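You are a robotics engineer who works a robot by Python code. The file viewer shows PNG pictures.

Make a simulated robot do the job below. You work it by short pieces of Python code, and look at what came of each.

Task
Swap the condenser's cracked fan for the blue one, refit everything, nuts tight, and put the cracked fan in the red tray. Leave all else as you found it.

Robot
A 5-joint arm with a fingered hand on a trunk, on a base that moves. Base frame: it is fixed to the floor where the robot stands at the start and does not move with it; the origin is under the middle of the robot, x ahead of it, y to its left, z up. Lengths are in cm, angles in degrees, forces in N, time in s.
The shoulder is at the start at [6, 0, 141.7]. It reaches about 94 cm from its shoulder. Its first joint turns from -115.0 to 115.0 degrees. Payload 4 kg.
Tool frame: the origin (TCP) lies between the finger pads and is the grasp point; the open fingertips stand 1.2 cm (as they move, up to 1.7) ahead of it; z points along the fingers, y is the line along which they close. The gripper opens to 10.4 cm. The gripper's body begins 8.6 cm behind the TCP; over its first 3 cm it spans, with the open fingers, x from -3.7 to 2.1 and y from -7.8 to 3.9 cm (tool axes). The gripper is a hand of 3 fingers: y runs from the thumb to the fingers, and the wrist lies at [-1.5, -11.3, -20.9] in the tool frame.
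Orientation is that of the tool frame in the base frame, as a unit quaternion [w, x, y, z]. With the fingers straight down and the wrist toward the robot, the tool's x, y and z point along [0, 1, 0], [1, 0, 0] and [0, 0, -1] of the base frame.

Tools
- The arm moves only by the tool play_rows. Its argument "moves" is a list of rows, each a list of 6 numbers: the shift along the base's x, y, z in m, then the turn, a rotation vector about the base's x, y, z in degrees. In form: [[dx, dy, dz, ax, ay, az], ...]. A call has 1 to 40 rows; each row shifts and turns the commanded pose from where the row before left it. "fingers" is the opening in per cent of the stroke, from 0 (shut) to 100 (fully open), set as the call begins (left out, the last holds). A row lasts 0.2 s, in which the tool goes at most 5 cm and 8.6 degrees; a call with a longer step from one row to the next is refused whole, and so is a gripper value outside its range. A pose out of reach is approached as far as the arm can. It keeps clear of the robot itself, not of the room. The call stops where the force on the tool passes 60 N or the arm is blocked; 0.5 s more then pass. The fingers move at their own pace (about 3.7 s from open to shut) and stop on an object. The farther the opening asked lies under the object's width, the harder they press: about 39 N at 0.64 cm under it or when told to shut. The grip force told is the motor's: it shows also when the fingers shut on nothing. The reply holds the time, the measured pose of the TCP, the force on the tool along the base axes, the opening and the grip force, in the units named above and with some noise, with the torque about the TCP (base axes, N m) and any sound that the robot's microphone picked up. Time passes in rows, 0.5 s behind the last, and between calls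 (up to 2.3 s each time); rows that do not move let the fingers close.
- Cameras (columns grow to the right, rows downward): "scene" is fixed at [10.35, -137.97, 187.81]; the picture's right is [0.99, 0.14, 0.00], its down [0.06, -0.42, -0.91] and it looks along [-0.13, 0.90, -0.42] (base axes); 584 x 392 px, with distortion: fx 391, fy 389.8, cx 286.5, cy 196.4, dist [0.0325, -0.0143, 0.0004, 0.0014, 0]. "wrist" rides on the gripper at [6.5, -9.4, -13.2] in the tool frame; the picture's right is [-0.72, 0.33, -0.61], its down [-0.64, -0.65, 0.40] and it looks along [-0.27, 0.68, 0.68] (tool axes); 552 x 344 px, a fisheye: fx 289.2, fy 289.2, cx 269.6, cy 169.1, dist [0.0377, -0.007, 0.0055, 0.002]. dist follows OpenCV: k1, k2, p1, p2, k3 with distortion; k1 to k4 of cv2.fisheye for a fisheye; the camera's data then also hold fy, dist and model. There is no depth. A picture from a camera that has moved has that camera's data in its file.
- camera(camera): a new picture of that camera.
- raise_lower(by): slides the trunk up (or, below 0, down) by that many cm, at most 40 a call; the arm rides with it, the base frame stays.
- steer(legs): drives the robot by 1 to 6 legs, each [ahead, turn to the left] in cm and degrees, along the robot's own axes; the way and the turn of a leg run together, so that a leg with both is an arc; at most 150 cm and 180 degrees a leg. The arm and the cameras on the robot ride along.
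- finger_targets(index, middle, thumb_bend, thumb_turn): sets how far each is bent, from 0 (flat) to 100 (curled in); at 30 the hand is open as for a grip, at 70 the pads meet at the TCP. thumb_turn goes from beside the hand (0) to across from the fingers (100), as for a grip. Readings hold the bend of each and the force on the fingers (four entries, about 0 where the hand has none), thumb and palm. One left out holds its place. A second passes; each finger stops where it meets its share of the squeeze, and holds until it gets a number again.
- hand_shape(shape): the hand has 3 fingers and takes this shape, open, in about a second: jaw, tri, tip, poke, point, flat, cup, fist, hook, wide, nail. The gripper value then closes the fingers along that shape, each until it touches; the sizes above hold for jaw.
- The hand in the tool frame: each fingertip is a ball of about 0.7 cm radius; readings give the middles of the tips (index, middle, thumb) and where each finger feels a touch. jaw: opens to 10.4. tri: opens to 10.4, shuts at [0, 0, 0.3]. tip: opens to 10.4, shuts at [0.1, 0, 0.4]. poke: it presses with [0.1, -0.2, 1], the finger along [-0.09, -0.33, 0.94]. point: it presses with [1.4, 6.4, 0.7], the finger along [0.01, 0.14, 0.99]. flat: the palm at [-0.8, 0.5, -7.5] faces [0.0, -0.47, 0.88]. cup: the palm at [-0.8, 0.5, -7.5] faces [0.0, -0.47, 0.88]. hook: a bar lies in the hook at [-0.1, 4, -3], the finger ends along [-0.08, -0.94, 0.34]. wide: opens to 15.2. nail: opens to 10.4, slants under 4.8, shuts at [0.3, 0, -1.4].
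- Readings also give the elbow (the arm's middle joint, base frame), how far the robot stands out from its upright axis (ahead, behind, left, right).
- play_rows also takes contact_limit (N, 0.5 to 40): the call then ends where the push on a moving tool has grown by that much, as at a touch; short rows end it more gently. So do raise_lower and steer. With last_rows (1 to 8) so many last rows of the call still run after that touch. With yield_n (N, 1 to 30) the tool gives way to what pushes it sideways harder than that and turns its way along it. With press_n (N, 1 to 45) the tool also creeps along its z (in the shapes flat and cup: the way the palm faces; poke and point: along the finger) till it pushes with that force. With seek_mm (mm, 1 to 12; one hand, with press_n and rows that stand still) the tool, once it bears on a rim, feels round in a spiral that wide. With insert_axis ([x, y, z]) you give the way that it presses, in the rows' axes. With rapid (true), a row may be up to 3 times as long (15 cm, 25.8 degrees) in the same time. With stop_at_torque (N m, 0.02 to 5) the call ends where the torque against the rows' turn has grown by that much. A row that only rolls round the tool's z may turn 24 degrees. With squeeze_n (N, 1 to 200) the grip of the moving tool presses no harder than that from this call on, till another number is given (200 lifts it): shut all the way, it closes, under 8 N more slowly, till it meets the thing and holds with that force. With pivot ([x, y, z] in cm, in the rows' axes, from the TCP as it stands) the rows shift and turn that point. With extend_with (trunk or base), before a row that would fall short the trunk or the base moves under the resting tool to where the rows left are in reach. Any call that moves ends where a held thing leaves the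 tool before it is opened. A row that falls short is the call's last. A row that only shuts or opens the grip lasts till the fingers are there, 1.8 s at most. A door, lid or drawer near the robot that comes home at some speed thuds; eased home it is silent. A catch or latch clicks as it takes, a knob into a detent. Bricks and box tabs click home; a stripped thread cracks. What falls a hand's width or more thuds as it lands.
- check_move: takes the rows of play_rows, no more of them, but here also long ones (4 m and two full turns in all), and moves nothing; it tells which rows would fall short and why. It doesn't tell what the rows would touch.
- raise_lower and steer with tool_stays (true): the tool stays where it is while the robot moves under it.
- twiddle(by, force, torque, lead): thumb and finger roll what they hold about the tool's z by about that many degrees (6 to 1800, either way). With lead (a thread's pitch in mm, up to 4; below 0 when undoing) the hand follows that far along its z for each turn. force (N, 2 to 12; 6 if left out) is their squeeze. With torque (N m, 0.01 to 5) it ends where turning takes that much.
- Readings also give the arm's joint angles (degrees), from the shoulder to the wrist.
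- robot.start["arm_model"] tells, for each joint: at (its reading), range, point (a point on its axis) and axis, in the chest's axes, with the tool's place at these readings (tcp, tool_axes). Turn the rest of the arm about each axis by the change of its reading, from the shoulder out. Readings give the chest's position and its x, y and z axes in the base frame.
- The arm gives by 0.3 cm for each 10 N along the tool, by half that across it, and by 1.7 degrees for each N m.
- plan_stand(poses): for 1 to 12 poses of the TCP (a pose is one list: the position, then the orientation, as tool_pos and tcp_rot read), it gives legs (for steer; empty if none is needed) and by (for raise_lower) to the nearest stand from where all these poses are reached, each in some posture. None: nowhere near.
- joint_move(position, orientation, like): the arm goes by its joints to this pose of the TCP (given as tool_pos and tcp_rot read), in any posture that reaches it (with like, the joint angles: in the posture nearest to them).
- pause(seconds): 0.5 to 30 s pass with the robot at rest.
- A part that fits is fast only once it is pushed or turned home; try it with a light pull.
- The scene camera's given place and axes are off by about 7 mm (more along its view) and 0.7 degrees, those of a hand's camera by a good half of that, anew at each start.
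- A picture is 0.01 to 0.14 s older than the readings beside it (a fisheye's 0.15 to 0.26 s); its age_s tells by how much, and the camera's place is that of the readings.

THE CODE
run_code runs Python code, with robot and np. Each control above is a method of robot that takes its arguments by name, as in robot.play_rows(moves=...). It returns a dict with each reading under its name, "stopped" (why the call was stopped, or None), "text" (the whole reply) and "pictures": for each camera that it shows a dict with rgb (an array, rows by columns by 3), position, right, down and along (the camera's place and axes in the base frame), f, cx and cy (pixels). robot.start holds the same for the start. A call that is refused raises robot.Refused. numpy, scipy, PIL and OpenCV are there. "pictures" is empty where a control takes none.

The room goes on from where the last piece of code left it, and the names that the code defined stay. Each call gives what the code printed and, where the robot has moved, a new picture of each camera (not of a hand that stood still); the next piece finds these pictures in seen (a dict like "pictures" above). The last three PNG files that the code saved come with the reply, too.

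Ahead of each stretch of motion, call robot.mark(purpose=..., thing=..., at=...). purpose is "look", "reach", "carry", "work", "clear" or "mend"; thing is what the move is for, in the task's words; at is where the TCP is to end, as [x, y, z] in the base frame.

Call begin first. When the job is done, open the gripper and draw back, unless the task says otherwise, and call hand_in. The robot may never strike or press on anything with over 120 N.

Request:
begin()

```text
The code runs in /workdir/runs/start0.
t: 0.0
tool_pos: [31.01, -13.76, 95.61]
tcp_rot: [0.202, 0.857, 0.454, 0.136]
ft_force: [0.2, 0.3, -0.1]
wrist_torque: [0.01, 0.02, -0.01]
finger_gap: 10.35
grasp_force: 0.1
shape: jaw
bend: [30.0, 30.0, 30.0, 97.0]
finger forces: [0.0, 0.0, 0.1, 0.0, 0.0, 0.0]
fingertips: [[0.55, 5.78, 0.35], [-1.1, 5.89, 0.27], [0.0, -5.89, 0.24]]
joint angles: [32.2, 96.4, 0.0, 133.6, 0.0, -115.2, 3.1]
elbow: [34.06, -17.75, 134.11]
trunk travel left (down, up): [-93.0, 6.0]
robot x, y, heading: [-0.1, 0.12, 0.1]
stands out: [42.6, 28.6, 32.6, 32.6]
chest position: [0.04, 0.1, 141.73]
chest axes: [[1.0, 0.0, 0.0], [0.0, 1.0, 0.0], [0.0, 0.0, 1.0]]
at 0 s; pictures: scene, wrist
```

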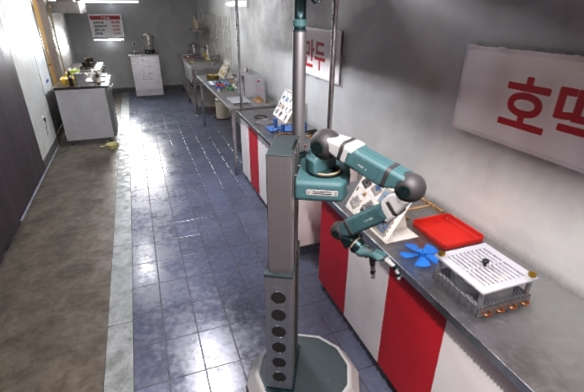

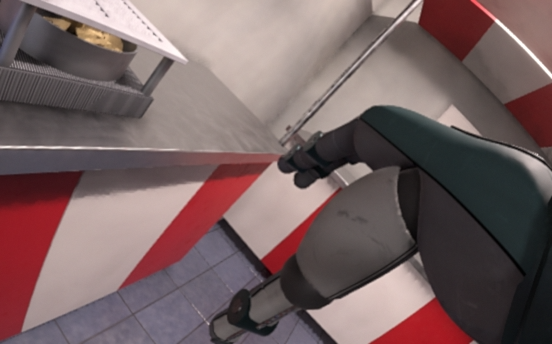

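```python
import json, cv2
from PIL import Image
s=robot.start
print({k:v for k,v in s.items() if k not in('pictures','text')})
for k,p in s['pictures'].items():
    print(k,{a:b for a,b in p.items() if a!='rgb'})
im=s['pictures']['scene']['rgb']
def crop(im,x0,y0,x1,y1,sc,name):
    c=Image.fromarray(im[y0:y1,x0:x1]).resize(((x1-x0)*sc,(y1-y0)*sc),Image.BICUBIC); c.save(name)
crop(im,390,200,560,340,7,'a.png')
crop(im,320,150,450,290,7,'b.png')
crop(s['pictures']['wrist']['rgb'],0,0,276,172,4,'c.png')
```

```text
{'stopped': None, 't': 0.0, 'tool_pos': [31.01, -13.76, 95.61], 'tcp_rot': [0.202, 0.857, 0.454, 0.136], 'ft_force': [0.2, 0.3, -0.1], 'wrist_torque': [0.01, 0.02, -0.01], 'finger_gap': 10.35, 'grasp_force': 0.1, 'shape': 'jaw', 'bend': [30.0, 30.0, 30.0, 97.0], 'finger forces': [0.0, 0.0, 0.1, 0.0, 0.0, 0.0], 'fingertips': [[0.55, 5.78, 0.35], [-1.1, 5.89, 0.27], [0.0, -5.89, 0.24]], 'joint angles': [32.2, 96.4, 0.0, 133.6, 0.0, -115.2, 3.1], 'elbow': [34.06, -17.75, 134.11], 'trunk travel left (down, up)': [-93.0, 6.0], 'robot x, y, heading': [-0.1, 0.12, 0.1], 'stands out': [42.6, 28.6, 32.6, 32.6], 'chest position': [0.04, 0.1, 141.73], 'chest axes': [[1.0, 0.0, 0.0], [0.0, 1.0, 0.0], [0.0, 0.0, 1.0]], 'arm_model': {'at': [32.23, 96.36, 0.0, 133.59, 0.0, -115.17, 3.1], 'range': [[-112.0, 112.0], [-18.0, 155.0], [0.0, 0.0], [2.0, 147.0], [0.0, 0.0], [-115.0, 115.0], [-172.0, 172.0]], 'point': [[6.0, 0.0, -9.99], [6.0, 0.0, 0.01], [14.56, -5.4, -1.12], [34.18, -17.77, -7.46], [28.86, -14.42, -17.63], [13.25, -4.57, -33.14], [18.62, -7.96, -36.08]], 'axis': [[0.0, 0.0, -1.0], [0.5334, 0.8459, 0.0], [0.0, 0.0, 0.0], [0.5334, 0.8459, 0.0], [0.0, 0.0, 0.0], [0.5334, 0.8459, 0.0], [0.768, -0.4842, -0.4192]], 'slides': [False, False, False, False, False, False, False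], 'tcp': [31.01, -13.77, -46.14], 'tool_axes': [[0.5518, 0.8325, 0.0491], [0.7219, -0.5063, 0.4717], [0.4176, -0.2248, -0.8804]]}}
scene {'position': array([  10.35, -137.97,  187.81]), 'right': array([0.9899, 0.142 , 0.    ]), 'down': array([ 0.06  , -0.4181, -0.9064]), 'along': array([-0.1287,  0.8972, -0.4224]), 'f': 391.0, 'cx': 286.5, 'cy': 196.4, 'fy': 389.8, 'dist': array([ 0.0325, -0.0143,  0.0004,  0.0014,  0.    ]), 'model': 'radial', 'age_s': 0.099}
wrist {'position': array([ 22.21,  -0.73, 103.01]), 'right': array([-0.4177, -0.6256,  0.6588]), 'down': array([-0.6557, -0.2944, -0.6952]), 'along': array([ 0.6289, -0.7224, -0.2874]), 'f': 289.2, 'cx': 269.6, 'cy': 169.1, 'fy': 289.2, 'dist': array([ 0.0377, -0.007 ,  0.0055,  0.002 ]), 'model': 'fisheye', 'age_s': 0.216}
at 0 s; pictures: a.png, b.png, c.png
```

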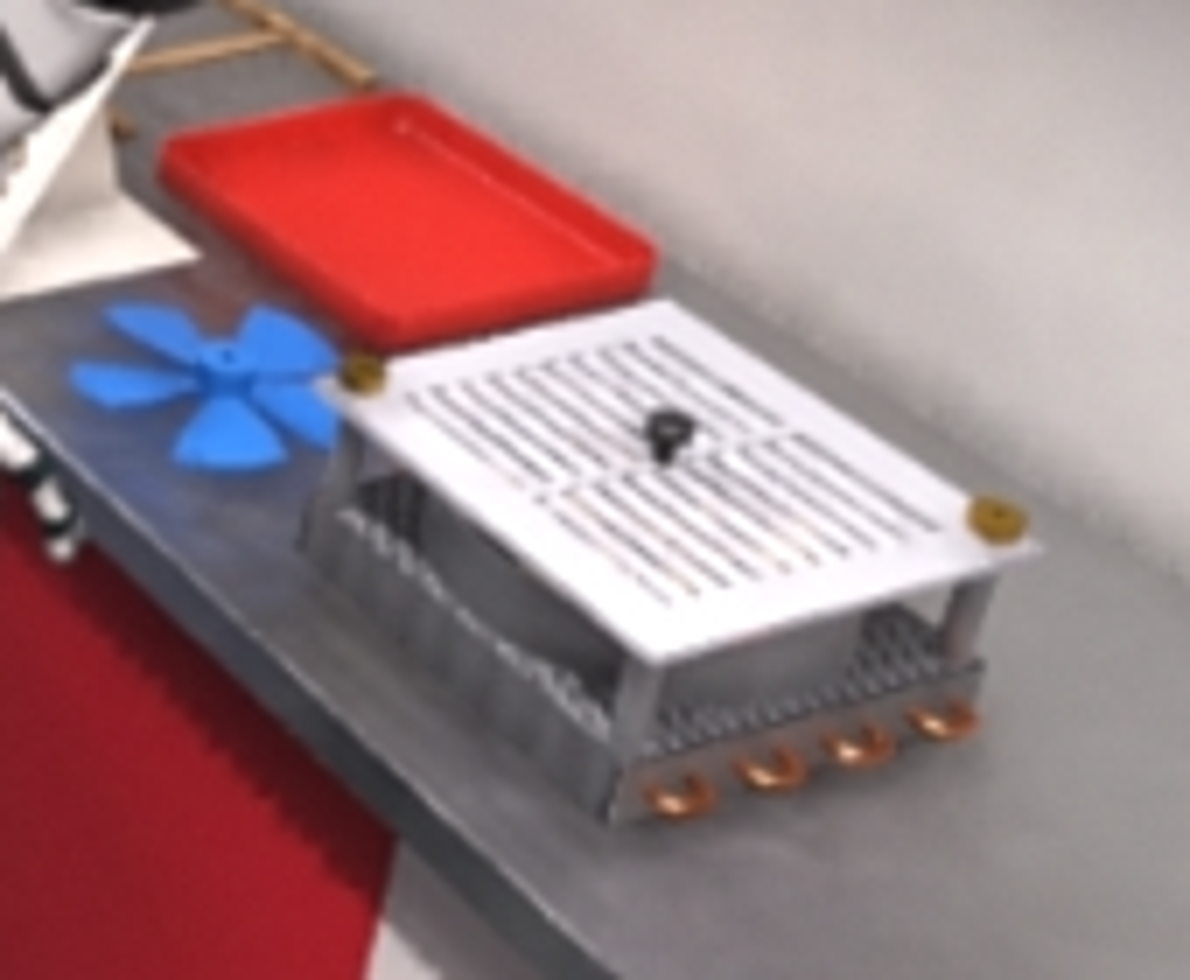

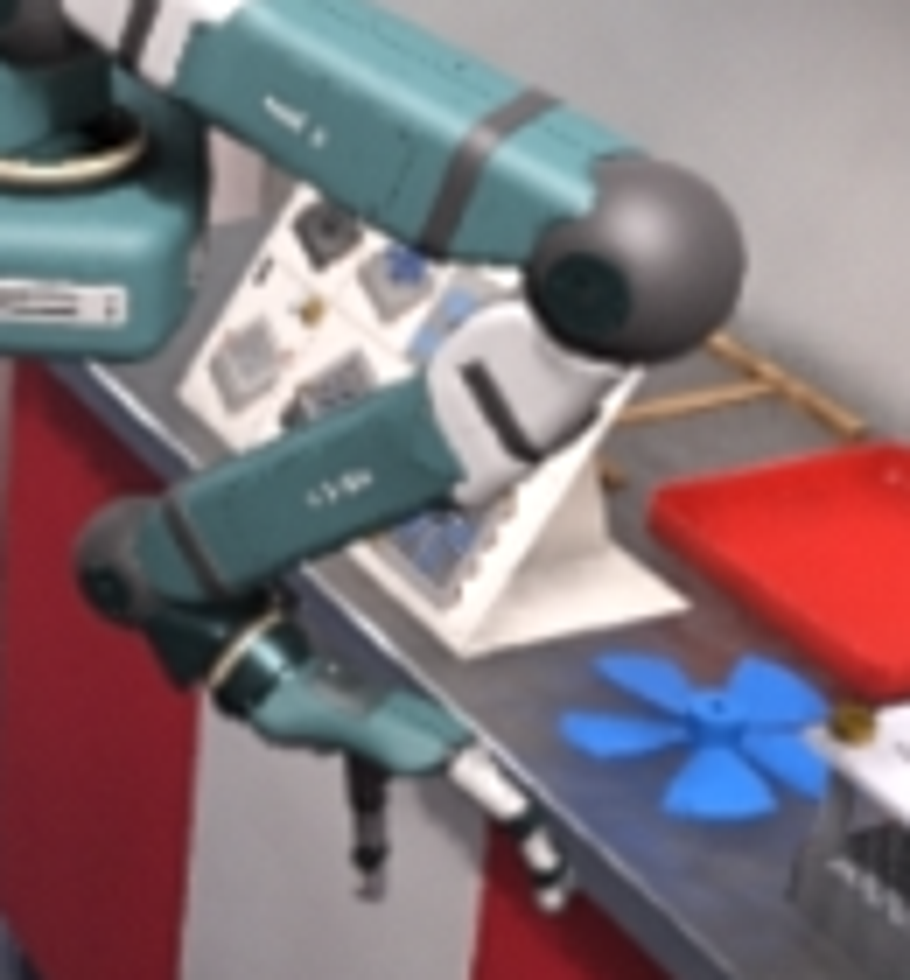

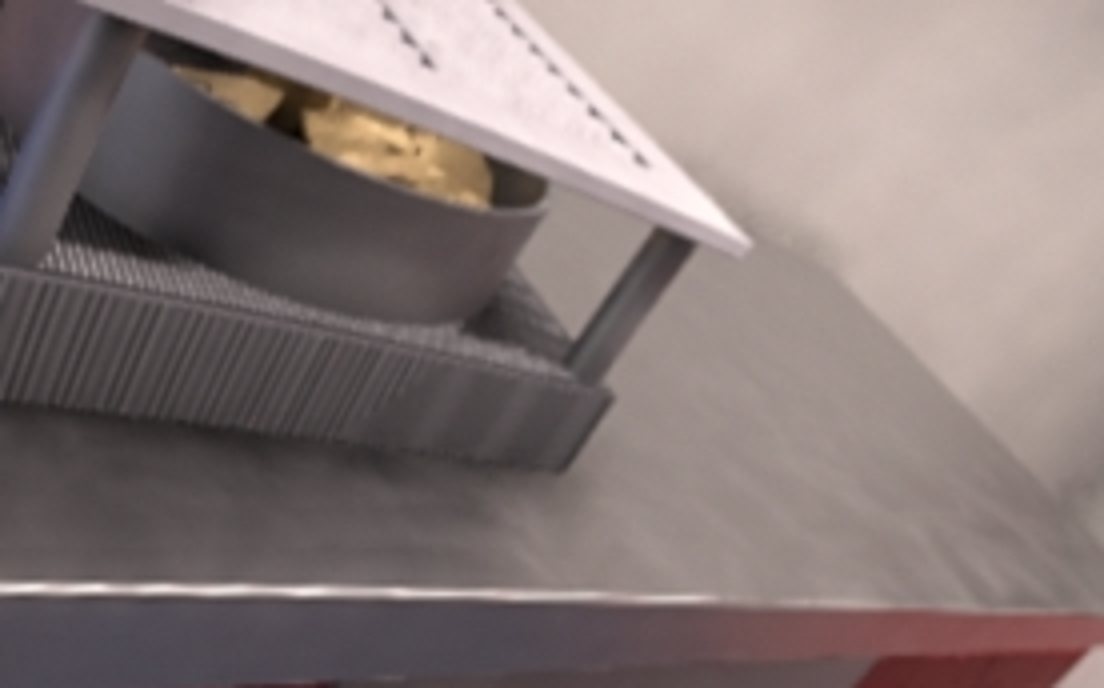

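```python
from scipy.spatial.transform import Rotation as Rot
np.set_printoptions(precision=2,suppress=True,linewidth=160)
def KD(p):
    return np.array([[p['f'],0,p['cx']],[0,p.get('fy',p['f']),p['cy']],[0,0,1.]]),np.array(p['dist'],float)
def camR(p): return np.array([p['right'],p['down'],p['along']],float).T
def ray(p,uv):
    K,D=KD(p); pt=np.array(uv,float).reshape(1,1,2)
    n=(cv2.fisheye.undistortPoints(pt,K,D) if p['model']=='fisheye' else cv2.undistortPoints(pt,K,D)).ravel()
    d=camR(p)@np.array([n[0],n[1],1.]); return np.array(p['position'],float),d/np.linalg.norm(d)
def proj(p,X):
    K,D=KD(p); X=np.atleast_2d(np.array(X,float)); c=(X-np.array(p['position']))@camR(p)
    if p['model']=='fisheye':
        r=np.hypot(c[:,0],c[:,1]); th=np.arctan2(r,c[:,2]); td=th*(1+D[0]*th**2+D[1]*th**4+D[2]*th**6+D[3]*th**8)
        k=td/np.maximum(r,1e-9); return np.c_[K[0,0]*c[:,0]*k+K[0,2],K[1,1]*c[:,1]*k+K[1,2]]
    return cv2.projectPoints(c.reshape(-1,1,3),np.zeros(3),np.zeros(3),K,D)[0].reshape(-1,2)
def onz(p,uv,z):
    o,d=ray(p,uv); return o+d*(z-o[2])/d[2]
def tri(obs):
    A=np.zeros((3,3));b=np.zeros(3);rs=[ray(p,uv) for p,uv in obs]
    for o,d in rs:
        M=np.eye(3)-np.outer(d,d);A+=M;b+=M@o
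    X=np.linalg.solve(A,b); return X,[float(np.linalg.norm(np.cross(X-o,d))) for o,d in rs]
def cp(x0,y0,sc,u,v): return (x0+(u+.5)/sc-.5,y0+(v+.5)/sc-.5)
S0=s['pictures']['scene'];W0=s['pictures']['wrist']
print(tri([(S0,cp(390,200,7,655,660)),(W0,cp(0,0,4,752,243))]))
print(tri([(S0,cp(390,200,7,612,822)),(W0,cp(0,0,4,565,472))]))
print(tri([(S0,cp(390,200,7,618,768)),(W0,cp(0,0,4,613,393))]))
```

```text
(array([ 63.28, -16.69,  95.71]), [1.187206512977068, 1.1872065129770915])
(array([ 63.34, -15.72,  84.17]), [1.391206330062039, 1.391206330062061])
(array([ 63.16, -15.63,  87.91]), [1.1484323074523564, 1.1484323074523615])
at 0 s; pictures: none, as the robot has not moved
```

```python
for n,uv,z in [('g near-right',(655,660),96),('g far-right',(1043,547),96),('g far-left',(668,298),96),('g near-left',(315,382),96),('nutA',(364,370),97),('nutB',(997,515),97),('knob',(668,428),99),
 ('blue hub',(227,355),87),('tray1',(162,147),87),('tray2',(405,92),87),('tray3',(657,252),87),('tray4',(395,322),87),('card corner',(200,257),84.5),('edge1',(0,385),84.5),('edge2',(620,975),84.5),('back1',(1190,590),84.5),('back2',(400,60),84.5)]:
    print(n,onz(S0,cp(390,200,7,*uv),z))
for n,uv,z in [('card fr',(465,657),84.5),('card fl',(180,395),84.5),('card br',(690,605),84.5)]:
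    print(n,onz(S0,cp(320,150,7,*uv),z))
def q2R(q): return Rot.from_quat([q[1],q[2],q[3],q[0]])
def R2q(R): q=R.as_quat(); return [q[3],q[0],q[1],q[2]]
R0=q2R(s['tcp_rot'])
tips=np.array(s['tool_pos'])+R0.apply(s['fingertips'])
print(tips); print((proj(S0,tips)-[320,150]+.5)*7); print(proj(W0,tips))
print(R0.as_matrix())
am=s['arm_model']
print('roll axis in tool',R0.inv().apply(am['axis'][6]), R0.inv().apply(np.array(am['point'][6])-am['tcp']),R0.inv().apply(np.array(am['point'][5])-am['tcp']))
```

```text
g near-right [ 64.09 -15.23  96.  ]
g far-right [87.66 -2.02 96.  ]
g far-left [75.75 22.09 96.  ]
g near-left [52.06  8.89 96.  ]
nutA [54.73  9.07 97.  ]
nutB [85.61 -0.79 97.  ]
knob [69.28  2.19 99.  ]
blue hub [51.01 25.81 87.  ]
tray1 [51.03 55.3  87.  ]
tray2 [71.37 67.55 87.  ]
tray3 [83.33 44.23 87.  ]
tray4 [62.97 31.77 87.  ]
card corner [52.29 43.13 84.5 ]
edge1 [36.33 23.79 84.5 ]
edge2 [ 61.62 -25.67  84.5 ]
back1 [104.09  11.79  84.5 ]
back2 [73.78 78.66 84.5 ]
card fr [35.53 33.69 84.5 ]
card fl [15.32 73.03 84.5 ]
card br [52.34 43.43 84.5 ]
[[ 35.64 -16.3   98.04]
 [ 34.78 -17.72  98.08]
 [ 26.85 -10.83  92.63]]
[[578.87 938.94]
 [565.18 953.61]
 [390.42 942.44]]
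[[281.4  158.59]
 [298.09 171.57]
 [220.26 312.72]]
[[ 0.55  0.72  0.42]
 [ 0.83 -0.51 -0.22]
 [ 0.05  0.47 -0.88]]
roll axis in tool [-0.   0.6  0.8] [ -1.48  -7.18 -15.32] [ -1.47 -11.39 -20.91]
at 0 s; pictures: none, as the robot has not moved
```

```python
from scipy.optimize import least_squares
def adj(p,rv,dt=(0,0,0)):
    q=dict(p); M=camR(p)@Rot.from_rotvec(np.radians(rv)).as_matrix()
    q['right'],q['down'],q['along']=M.T; q['position']=np.array(p['position'])+camR(p)@np.array(dt,float); return q
obs_t=np.array([cp(320,150,7,553,895),cp(320,150,7,370,887)])
Xt=np.array([tips[1],tips[2]])
pairs=[(cp(390,200,7,655,660),cp(0,0,4,752,243)),(cp(390,200,7,612,822),cp(0,0,4,565,472)),(cp(390,200,7,618,768),cp(0,0,4,613,393))]
def res(x):
    S=adj(S0,x[:3],x[3:])
    return np.r_[(proj(S,Xt)-obs_t).ravel()/0.7,[tri([(S,a),(W0,b)])[1][0]/0.25 for a,b in pairs],x[:3]/0.5,x[3:]/0.6]
xs=least_squares(res,np.zeros(6)).x; print(xs,res(xs))
SC=adj(S0,xs[:3],xs[3:])
for a,b in pairs: print(tri([(SC,a),(W0,b)]))
nrm=np.array([.89,.455,0])
for uv in [(0,148),(150,150),(270,153)]:
    X=onz(W0,uv,83);print('edge',X,X@nrm)
for uv in [(222,222),(262,280)]:
    X=onz(W0,uv,0);print('floor',X,X@nrm)
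for uv in [(320,283),(378,362),(396,391)]:
    X=onz(SC,uv,0);print('floorS',X,X@nrm)
def FK(q):
    R=Rot.identity();t=np.zeros(3)
    for i in range(7):
        ax=np.array(am['axis'][i]); 
        if not ax.any(): continue
        r=Rot.from_rotvec(ax/np.linalg.norm(ax)*np.radians(q[i]-am['at'][i])); p=np.array(am['point'][i])
        t=t+R.apply(p-r.apply(p)); R=R*r
    return R.apply(am['tcp'])+t, R*Rot.from_matrix(np.array(am['tool_axes']).T)
print(FK(am['at'])[1].as_matrix())
crop(im,230,250,430,392,5,'a.png')
```

```text
[-0.84  0.29  0.4   0.09  0.46 -0.02] [-0.77  0.13  1.15 -0.09  0.32  1.13  0.09 -1.67  0.58  0.8   0.15  0.77 -0.04]
(array([ 64.61, -17.99,  94.31]), [0.07964963379348095, 0.07964963379349611])
(array([ 64.94, -17.  ,  82.27]), [0.28188686430479787, 0.2818868643047875])
(array([ 64.68, -16.91,  86.18]), [0.02232301083941895, 0.022323010839416162])
edge [45.41  1.26 83.  ] 40.98818448712238
edge [ 54.78 -17.03  83.  ] 41.00484322871065
edge [ 75.91 -57.82  83.  ] 41.250056017820825
floor [ 134.88 -132.08    0.  ] 59.94921805885233
floor [  88.72 -145.85    0.  ] 12.601465412793189
floorS [ 2.78 99.93  0.  ] 47.940736920198475
floorS [40.34 31.96  0.  ] 50.44179522458406
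floorS [48.42 13.92  0.  ] 49.43021959174055
[[ 0.55  0.72  0.42]
 [ 0.83 -0.51 -0.22]
 [ 0.05  0.47 -0.88]]
at 0 s; pictures: a.png
```

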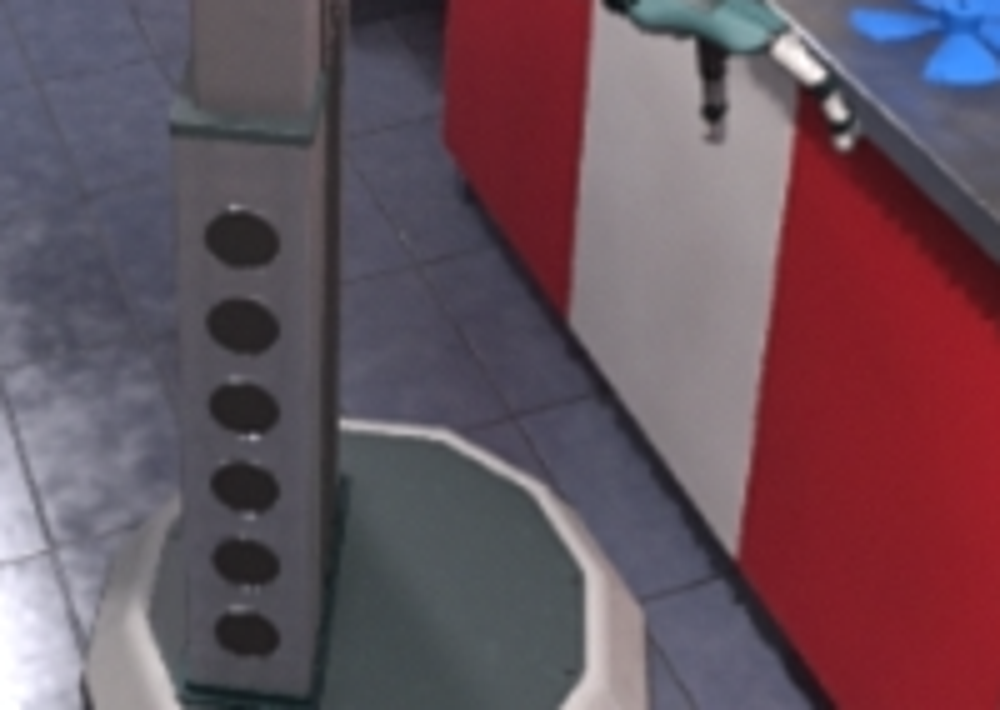

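```python
E={}
for n,uv,z in [('g near-right',(655,660),94.3),('g far-right',(1043,547),94.3),('g far-left',(668,298),94.3),('g near-left',(315,382),94.3),('nutA',(364,370),95.3),('nutB',(997,515),95.3),('knob',(668,428),97.3),
 ('blue hub',(227,355),85.3),('tray1',(162,147),85),('tray2',(405,92),85),('tray3',(657,252),85),('tray4',(395,322),85),('card corner',(200,257),82.3),('edge1',(0,385),82.3),('edge2',(620,975),82.3),('back1',(1190,590),82.3),('back2',(400,60),82.3)]:
    E[n]=onz(SC,cp(390,200,7,*uv),z); print(n,E[n],E[n]@nrm)
print(onz(SC,cp(230,250,5,640,610),18),onz(SC,cp(230,250,5,445,428),18),onz(SC,cp(230,250,5,740,560),8)@nrm)
# yaw of the tool with fingers straight down
def Rdown(yaw): return Rot.from_euler('z',yaw,degrees=True)*Rot.from_matrix(np.array([[0,1,0],[1,0,0],[0,0,-1.]]).T)
for q in ([0,80,0,70,0,0,0],):
    f=lambda x: FK([0,80,0,70,0,x[0],x[1]])[1].apply([0,0,1])-[0,0,-1]
    x=least_squares(f,[0,0]).x; t,R=FK([0,80,0,70,0,x[0],x[1]]); print(x,t,R.as_matrix())
def yaw_at(p,sh):
    d=np.array(p[:2])-sh[:2]; r=np.linalg.norm(d); return np.degrees(np.arctan2(d[1],d[0])-np.arcsin(1.48/r))
poses=[]
for p in [E['nutA'],E['nutB'],E['blue hub'],(68,48,86),(82,-29,85)]:
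    poses.append(list(map(float,p))+R2q(Rdown(yaw_at(p,np.array([6,0.])))))
print(robot.plan_stand(poses=poses)['text'])
```

```text
g near-right [ 64.55 -18.09  94.3 ] 49.21911454339773
g far-right [87.84 -5.5  94.3 ] 75.68088739706498
g far-left [75.99 17.91 94.3 ] 75.7806444056462
g near-left [52.63  5.44 94.3 ] 49.315369318289456
nutA [55.27  5.58 95.3 ] 51.72760489081666
nutB [85.8  -4.28 95.3 ] 74.41474606415827
knob [69.65 -1.23 97.3 ] 61.42654440957135
blue hub [51.63 21.8  85.3 ] 55.87279262897101
tray1 [51.82 50.68 85.  ] 69.17778678499114
tray2 [71.84 62.18 85.  ] 92.22692488087498
tray3 [83.67 39.69 85.  ] 92.52591074273919
tray4 [63.59 27.91 85.  ] 69.28990939512141
card corner [53.13 39.33 82.3 ] 65.18078269057006
edge1 [37.26 20.77 82.3 ] 42.61064870701772
edge2 [ 62.36 -27.83  82.3 ] 42.84103892818941
back1 [104.52   8.41  82.3 ] 96.85292420479159
back2 [74.34 73.2  82.3 ] 99.46315630695223
[26.67  8.06 18.  ] [ 5.39 30.01 18.  ] 45.93712455838977
[-7.01 -0.  ] [ 72.38   1.5  -47.55] [[ 0.  1. -0.]
 [ 1. -0. -0.]
 [-0. -0. -1.]]
legs: None
by: None
at 0 s; pictures: scene, wrist
```

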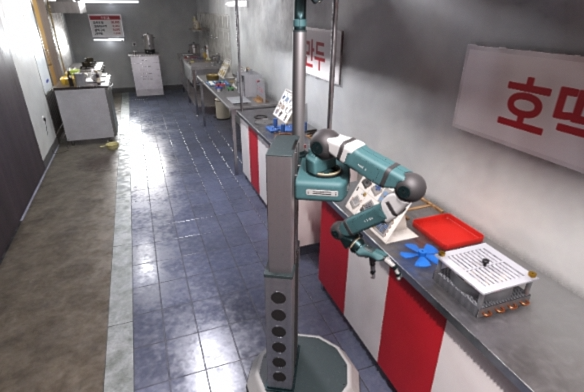

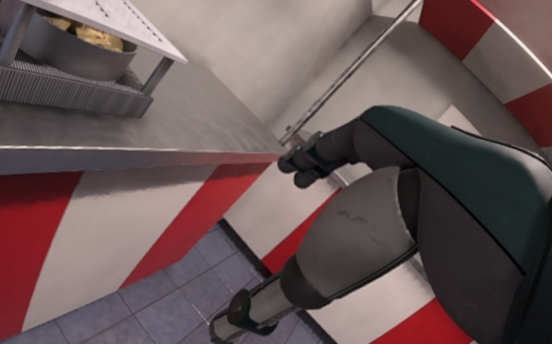

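```python
from scipy.interpolate import PchipInterpolator
WR=np.array([-1.47,-11.39,-20.91]); RA=R0.inv().apply(am['axis'][6]); RA/=np.linalg.norm(RA)
G={'last':s,'base':[s['robot x, y, heading']]}
LOG=[]
def upd(r,show=True):
    G['last']=r; LOG.append(r)
    if 'robot x, y, heading' in r: G['base'].append(r['robot x, y, heading'])
    if show:
        R=q2R(r['tcp_rot']); y=R.apply([0,1,0])
        print('t',r['t'],'pos',r['tool_pos'],'z',np.round(R.apply([0,0,1]),3).tolist(),'yaw %.1f'%np.degrees(np.arctan2(y[1],y[0])),'F',r['ft_force'],'T',r['wrist_torque'],'gap',r['finger_gap'],'grip',r['grasp_force'],'ff',r['finger forces'],'STOP' if r['stopped'] else '',r['stopped'] or '')
        ex={k:v for k,v in r.items() if k not in s}
        if ex: print('   ',ex)
    return r
def shoulder():
    b=np.mean(G['base'],0); h=np.radians(b[2]); return np.array([b[0]+6*np.cos(h),b[1]+6*np.sin(h)])
def ori(p,lean=0,roll=0):
    Rl=Rot.from_euler('y',-lean,degrees=True)*Rdown(0)*Rot.from_rotvec(RA*np.radians(roll))
    e=Rl.apply(WR)[1]; d=np.array(p[:2])-shoulder()
    return Rot.from_euler('z',np.arctan2(d[1],d[0])-np.arcsin(-e/np.linalg.norm(d)))*Rl
def state():
    r=G['last']; p=np.array(r['tool_pos'],float); R=q2R(r['tcp_rot'])
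    x=least_squares(lambda x:(ori(p,*x)*R.inv()).as_rotvec(),[0,r['joint angles'][6]]).x
    return np.r_[p,x],R
def rows_to(wps,v=3.5,w=6.5,start=None):
    if start is None: s0,Rs=state()
    else: s0=np.r_[start,0,0][:5]; Rs=ori(s0[:3],*s0[3:])
    P=np.array([s0]+[np.r_[q,0,0][:5] for q in wps],float)
    d=np.r_[0,np.cumsum(np.maximum(np.linalg.norm(np.diff(P*[1,1,1,.3,.3],axis=0),axis=1),1e-4))]
    f=PchipInterpolator(d,P); n=max(1,int(d[-1]/v))
    while True:
        t=np.linspace(0,1,n+1); u=0.5*t+0.5*(3*t**2-2*t**3); Q=f(u*d[-1])
        Rr=[ori(q[:3],*q[3:]) for q in Q]; Rr[0]=Rs
        rows=[np.r_[(Q[i+1,:3]-Q[i,:3])/100,np.degrees((Rr[i+1]*Rr[i].inv()).as_rotvec())] for i in range(n)]
        if max(np.linalg.norm(r[:3]) for r in rows)*100<=v and max(np.linalg.norm(r[3:]) for r in rows)<=w: break
        n+=1
    return [list(map(float,r)) for r in rows]
Z=[0.]*6
def go(wps,v=3.5,w=6.5,still=0,start=None,**kw):
    return upd(robot.play_rows(moves=rows_to(wps,v,w,start)+[Z]*still,**kw))
robot.mark(purpose='reach',thing='near grille nut',at=[44,5,122])
G['base']=[]
upd(robot.steer(legs=[[10,0]]))
print(G['base'],state())
print(robot.check_move(moves=rows_to([[43,-8,109,14,1],[45,5,122]]))['text'])
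```

```text
t 1.2 pos [40.85, -13.76, 95.6] z [0.419, -0.223, -0.88] yaw -35.0 F [0.0, 0.3, 0.2] T [0.0, 0.0, -0.05] gap 10.37 grip 0.1 ff [0.0, 0.0, 0.0, 0.1, 0.1, 0.0]  
[[9.98, -0.06, 0.0]] (array([ 40.85, -13.76,  95.6 ,  28.24,   3.14]), Rotation.from_matrix(array([[ 0.55,  0.72,  0.42],
                            [ 0.83, -0.51, -0.22],
                            [ 0.05,  0.47, -0.88]])))
would fall short: row 3, 4, 5, 6, 7, 8, 9, 10, 11, 12 (row 3: the arm would meet the robot's body; short by 1.1 cm and 2.0 degrees; the last pose is in reach with the trunk moved by -60.0 cm; with extend_with the robot looks for a place from which the rows are in reach)
fingertips at the last pose, as now bent (base frame): [[50.8, 6.4, 121.7], [51.1, 4.7, 121.6], [39.3, 4.3, 121.8]]
at 1 s; pictures: scene, wrist
```

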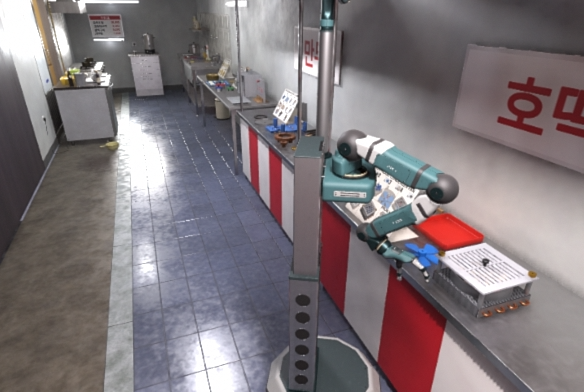

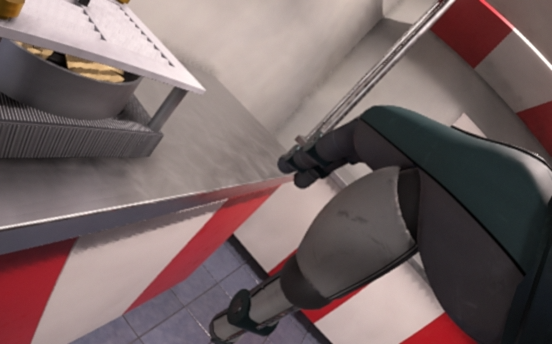

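```python
W1=seen['wrist']
for wp in ([[48,-8,106,14,1],[54,5,119]],[[47,-8,106,14,1],[52,5,116]],[[47,-8,105,14,1],[53,5,112],[55.3,5.6,95]]):
    print(robot.check_move(moves=rows_to(wp))['text'])
```

```text
would fall short: row 4, 5, 6, 7, 8, 9, 10, 11, 12 (row 4: joint 3 at its end (1 is at the shoulder); short by 0.5 cm and 1.0 degrees; another posture of the arm reaches the last pose; with extend_with the robot looks for a place from which the rows are in reach)
fingertips at the last pose, as now bent (base frame): [[59.9, 6.2, 118.7], [60.1, 4.5, 118.6], [48.3, 4.5, 118.8]]
would fall short: row 4, 5, 6, 7, 8, 9, 10, 11 (row 4: joint 3 at its end (1 is at the shoulder); short by 1.9 cm and 3.0 degrees; the last pose is in reach with the trunk moved by 5.0 cm; with extend_with the robot looks for a place from which the rows are in reach)
fingertips at the last pose, as now bent (base frame): [[57.9, 6.2, 115.7], [58.1, 4.5, 115.6], [46.3, 4.5, 115.8]]
would fall short: row 6, 7, 8, 9, 10, 11, 12, 16 (row 6: joint 3 at its end (1 is at the shoulder); short by 2.3 cm and 4.0 degrees; another posture of the arm reaches the last pose; with extend_with the robot looks for a place from which the rows are in reach)
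fingertips at the last pose, as now bent (base frame): [[61.1, 6.8, 94.7], [61.4, 5.2, 94.6], [49.6, 5.0, 94.8]]
at 1 s; pictures: scene, wrist
```

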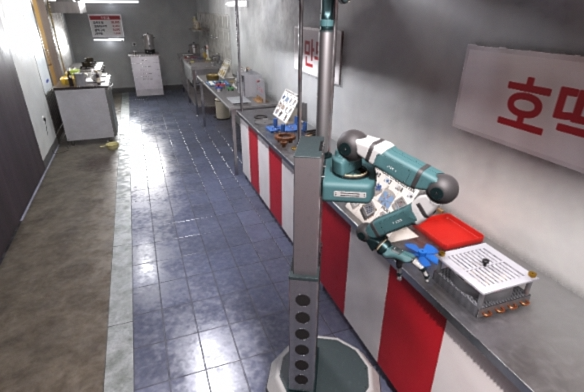

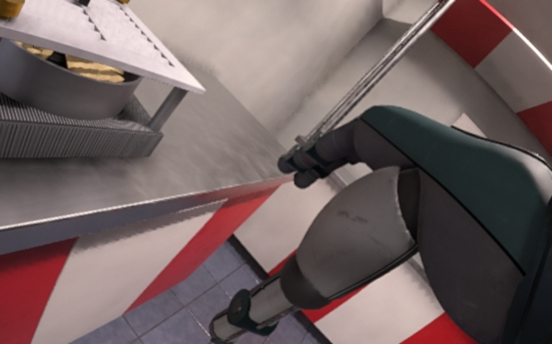

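```python
def IK(p,lean=0,roll=0,zc=None):
    zc=zc or G['last']['chest position'][2]; sh=shoulder(); R=ori(p,lean,roll); t=np.array(p,float)-[sh[0]-6,sh[1],zc]
    def f(x):
        a,b=FK([x[0],x[1],0,x[2],0,x[3],x[4]]); return np.r_[a-t,30*(b*R.inv()).as_rotvec()]
    o=least_squares(f,[0,70,90,-20,0]); return o.x,round(float(np.abs(o.fun).max()),2)
for p in [(50,-8,104,14),(56,4,110,0),(58,5,112,0),(55.3,5.6,95,0),(85.8,-4.3,95,0),(51.6,21.8,84,0),(69.6,-1.2,90,0)]:
    print(p,IK(p[:3],p[3]),IK(p[:3],p[3],zc=130))
for wp in ([[50,-8,103,16,1],[57,5,110]],[[50,-8,103,16,1],[57,5,110],[55.3,5.6,95]]):
    print(robot.check_move(moves=rows_to(wp))['text'])
```

```text
(50, -8, 104, 14) (array([ 15.58,  60.99, 145.82, -77.81,  -0.03]), 0.01) (array([ 15.58,  31.  , 157.99, -59.99,  -0.03]), 0.01)
(56, 4, 110, 0) (array([ -3.67,  37.83, 139.98, -34.81,  -0.03]), 0.01) (array([ -3.67,  13.54, 143.5 , -14.05,  -0.03]), 0.01)
(58, 5, 112, 0) (array([ -4.84,  34.57, 137.45, -29.03,  -0.03]), 0.01) (array([ -4.84,  12.24, 139.45,  -8.7 ,  -0.03]), 0.01)
(55.3, 5.6, 95, 0) (array([ -6.04,  67.38, 125.74, -50.12,  -0.03]), 0.01) (array([ -6.04,  44.62, 138.41, -40.04,  -0.03]), 0.01)
(85.8, -4.3, 95, 0) (array([ 4.7 , 83.41, 59.33,  0.25, -0.02]), 0.01) (array([ 4.7 , 66.17, 72.95,  3.87, -0.02]), 0.01)
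(51.6, 21.8, 84, 0) (array([-29.49,  85.92, 106.04, -48.97,  -0.03]), 0.01) (array([-29.49,  65.77, 123.55, -46.33,  -0.03]), 0.01)
(69.6, -1.2, 90, 0) (array([  2.82,  77.18,  95.3 , -29.48,  -0.03]), 0.01) (array([  2.82,  58.23, 109.06, -24.3 ,  -0.03]), 0.01)
every row is in reach
fingertips at the last pose, as now bent (base frame): [[62.9, 6.2, 109.7], [63.1, 4.5, 109.6], [51.3, 4.5, 109.8]]
every row is in reach
fingertips at the last pose, as now bent (base frame): [[61.2, 6.9, 94.7], [61.4, 5.2, 94.6], [49.6, 5.0, 94.8]]
at 1 s; pictures: scene, wrist
```

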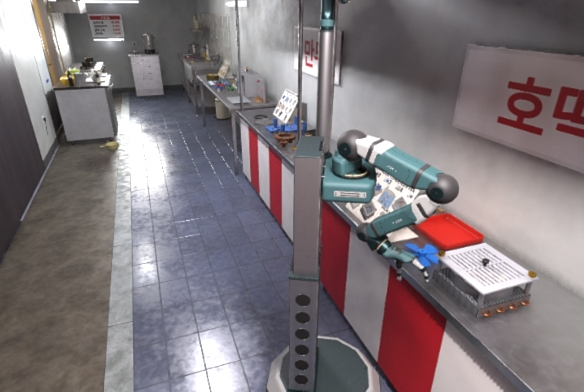

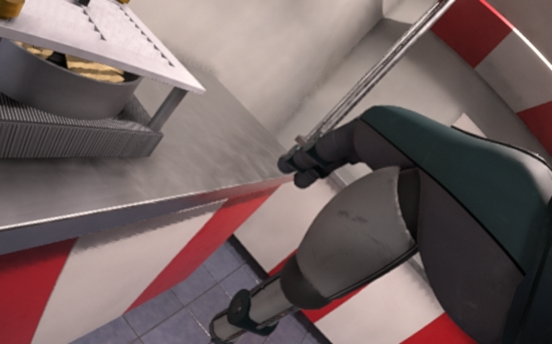

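```python
robot.mark(purpose='reach',thing='near grille nut',at=[56,5.5,109])
r=go([[50,-8,103,16,1],[56,5.5,109]],v=4.5)
print(r['text'])
def snap(cam='wrist',n=4):
    rs=[robot.camera(camera=cam) for i in range(n)]
    p=dict(rs[-1]['pictures'][cam]); p['rgb']=np.mean([r['pictures'][cam]['rgb'] for r in rs],0).round().astype(np.uint8)
    for k in('position','right','down','along'): p[k]=np.mean([r['pictures'][cam][k] for r in rs],0)
    G['snap']=rs
    return p
W2=snap(); S2=snap('scene')
print([ (r.get('t'),r.get('tool_pos')) for r in G['snap']])
crop(W2['rgb'],0,0,552,344,3,'a.png')
crop(S2['rgb'],335,160,435,250,10,'b.png')
```

```text
t 3.8 pos [56.2, 5.59, 108.91] z [-0.0, 0.003, -1.0] yaw 5.8 F [-1.0, -1.0, 0.0] T [-0.02, -0.01, 0.0] gap 10.37 grip 0.0 ff [0.0, 0.0, 0.0, 0.0, 0.0, 0.0]  
    {"joints allow a turn about the tool's z of": [0.0, 0.0]}
t: 3.8
tool_pos: [56.2, 5.59, 108.91]
tcp_rot: [-0.001, 0.67, 0.742, 0.001]
ft_force: [-1.0, -1.0, 0.0]
wrist_torque: [-0.02, -0.01, 0.0]
finger_gap: 10.37
grasp_force: 0.0
shape: jaw
bend: [30.0, 30.0, 30.0, 97.0]
finger forces: [0.0, 0.0, 0.0, 0.0, 0.0, 0.0]
fingertips: [[0.55, 5.78, 0.35], [-1.1, 5.89, 0.27], [0.0, -5.89, 0.24]]
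joint angles: [-5.6, 39.9, 0.0, 138.8, 0.0, -35.8, 0.1]
elbow: [40.54, 2.63, 165.21]
joints allow a turn about the tool's z of: [0.0, 0.0]
trunk travel left (down, up): [-93.0, 6.0]
robot x, y, heading: [9.98, -0.06, 0.0]
stands out: [53.9, 28.6, 32.6, 32.6]
chest position: [9.98, -0.01, 141.64]
chest axes: [[1.0, 0.0017, -0.0001], [-0.0017, 1.0, 0.0002], [0.0001, -0.0002, 1.0]]
[(None, None), (None, None), (None, None), (None, None)]
at 4 s; pictures: scene, wrist, a.png, b.png
```

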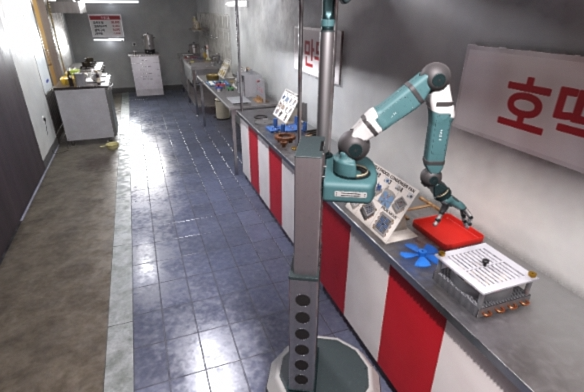

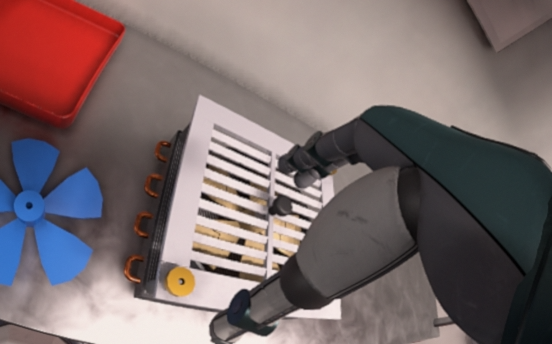

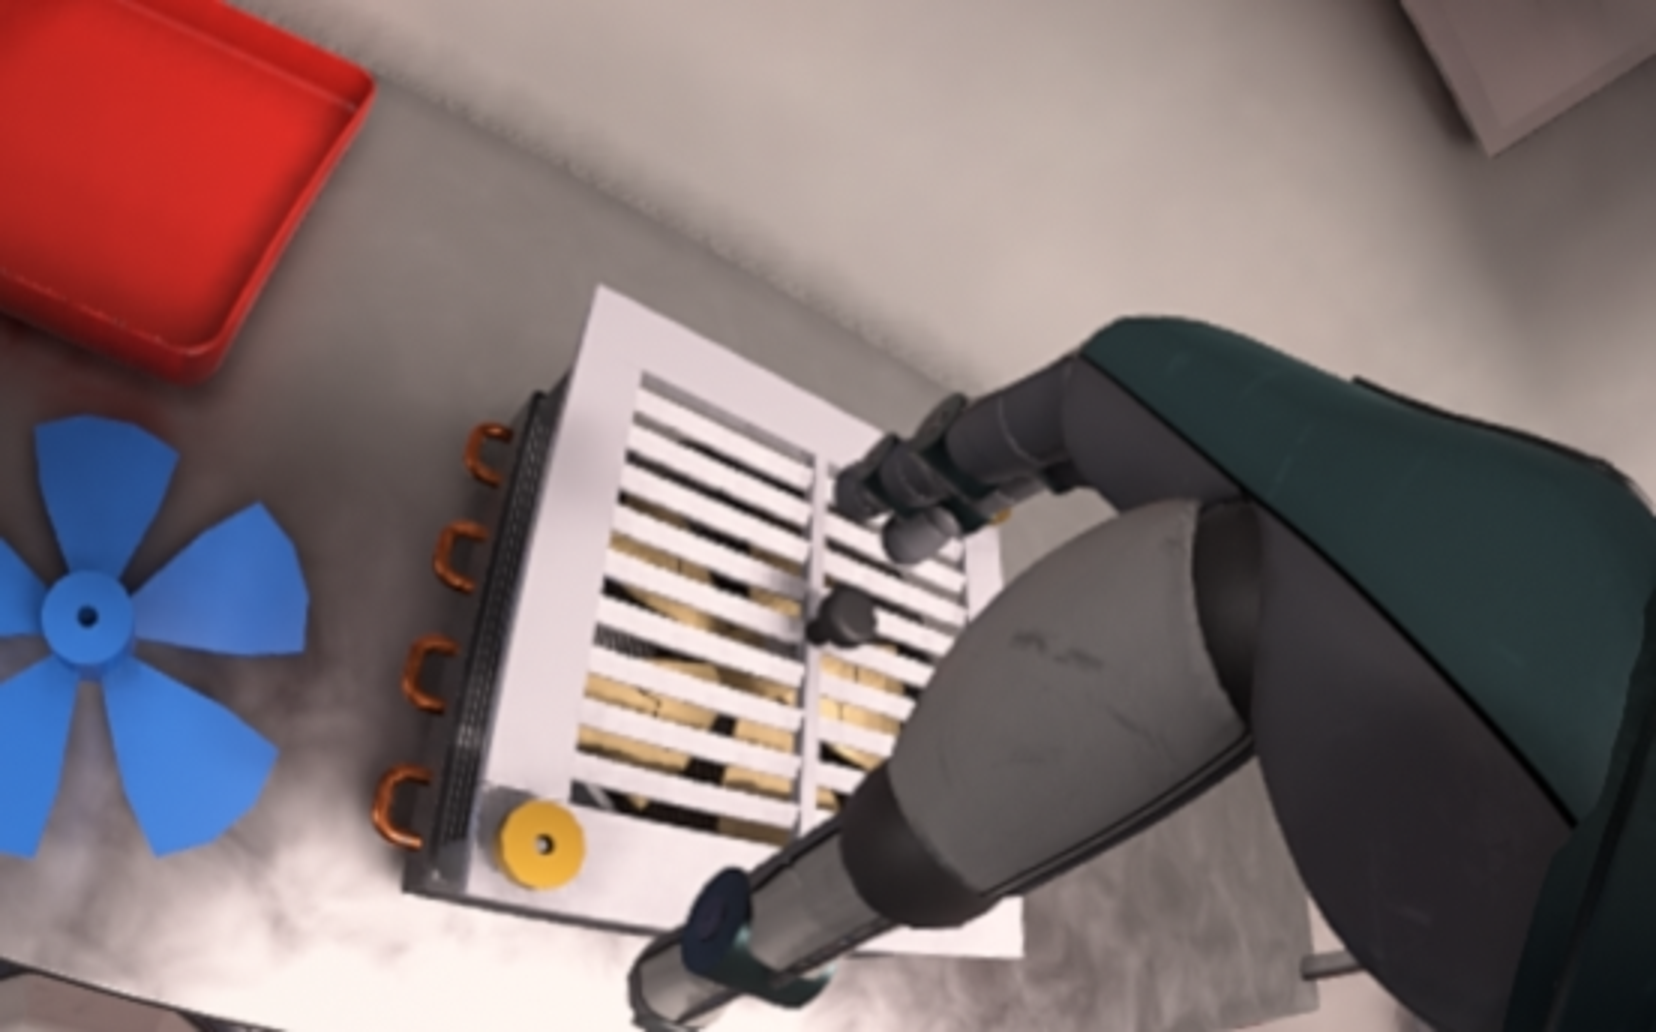

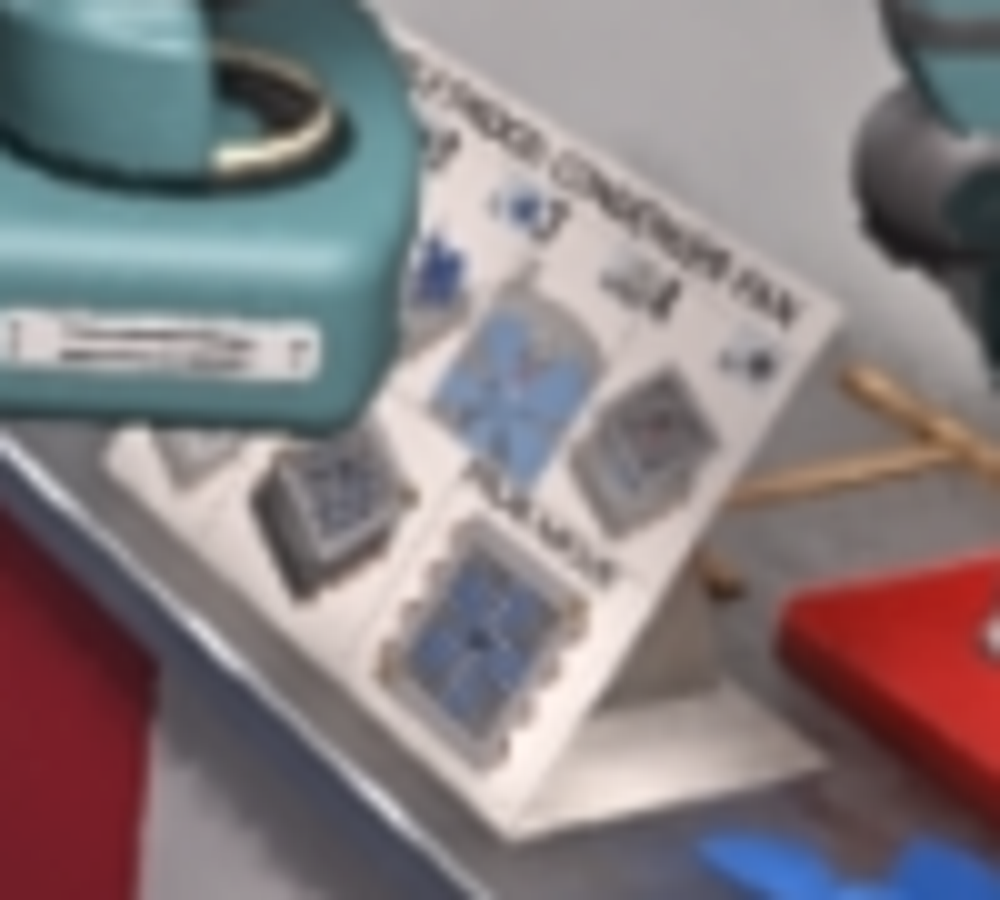

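```python
rs=[robot.camera(camera='wrist') for i in range(5)]
print(rs[0].keys(),rs[0]['text'])
for r in rs: print(r['pictures']['wrist']['position'],r['pictures']['wrist']['along'].tolist())
S2=snap('scene',16)
src=np.float32([cp(335,160,10,*u) for u in [(845,300),(510,840),(100,460)]]+[cp(335,160,10,355,0)])
H=cv2.getPerspectiveTransform(src,np.float32([(1100,30),(1100,780),(30,780),(30,30)]))
Image.fromarray(cv2.warpPerspective(S2['rgb'],H,(1130,810),flags=cv2.INTER_LANCZOS4)).save('a.png')
from PIL import ImageDraw
def tiles(items,name,half=20,sc=10,cols=4):
    T=[]
    for it in items:
        p,uv=it[:2]; x0,y0=int(round(uv[0]))-half,int(round(uv[1]))-half
        im=Image.fromarray(p['rgb']).crop((x0,y0,x0+2*half,y0+2*half)).resize((2*half*sc,2*half*sc),Image.BICUBIC); d=ImageDraw.Draw(im)
        st=5 if sc>=8 else 10
        for k in range(2*half):
            if (x0+k)%st==0: d.line([((k+.5)*sc,0),((k+.5)*sc,8)],fill=(0,255,0)); d.text(((k+.5)*sc-8,9),str(x0+k),fill=(0,255,0))
            if (y0+k)%st==0: d.line([(0,(k+.5)*sc),(8,(k+.5)*sc)],fill=(0,255,0)); d.text((10,(k+.5)*sc-5),str(y0+k),fill=(0,255,0))
        for q in ([uv] if len(it)<3 else it[2]):
            a,b=(q[0]-x0+.5)*sc,(q[1]-y0+.5)*sc; d.ellipse([a-1.5,b-1.5,a+1.5,b+1.5],fill=(0,255,255))
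        T.append(im)
    w=T[0].width; rows=(len(T)+cols-1)//cols; o=Image.new('RGB',(w*min(cols,len(T)),w*rows))
    for i,t in enumerate(T): o.paste(t,(i%cols*w,i//cols*w))
    o.save(name)
tiles([(W2,cp(0,0,3,545,845)),(W2,cp(0,0,3,599,284)),(W2,cp(0,0,3,1023,959)),(W2,cp(0,0,3,468,893)),(W2,cp(0,0,3,851,617)),(W2,cp(0,0,3,87,617)),(W2,cp(0,0,3,403,889)),(W1,(206,91)),(W0,(188,60)),(W1,(150,156)),(W0,(141,117)),(W1,(20,20))],'b.png')
Image.fromarray(cv2.warpPerspective(S0['rgb'],H,(1130,810),flags=cv2.INTER_LANCZOS4)).save('c.png')
```

```text
dict_keys(['stopped', 'text', 'taken', 'pictures']) taken
[ 46.14  11.13 122.29] [0.707, -0.197, -0.6793]
[ 46.14  11.13 122.29] [0.707, -0.197, -0.6793]
[ 46.14  11.13 122.29] [0.707, -0.197, -0.6793]
[ 46.14  11.13 122.29] [0.707, -0.197, -0.6793]
[ 46.14  11.13 122.29] [0.707, -0.197, -0.6793]
at 4 s; pictures: a.png, b.png, c.png
```

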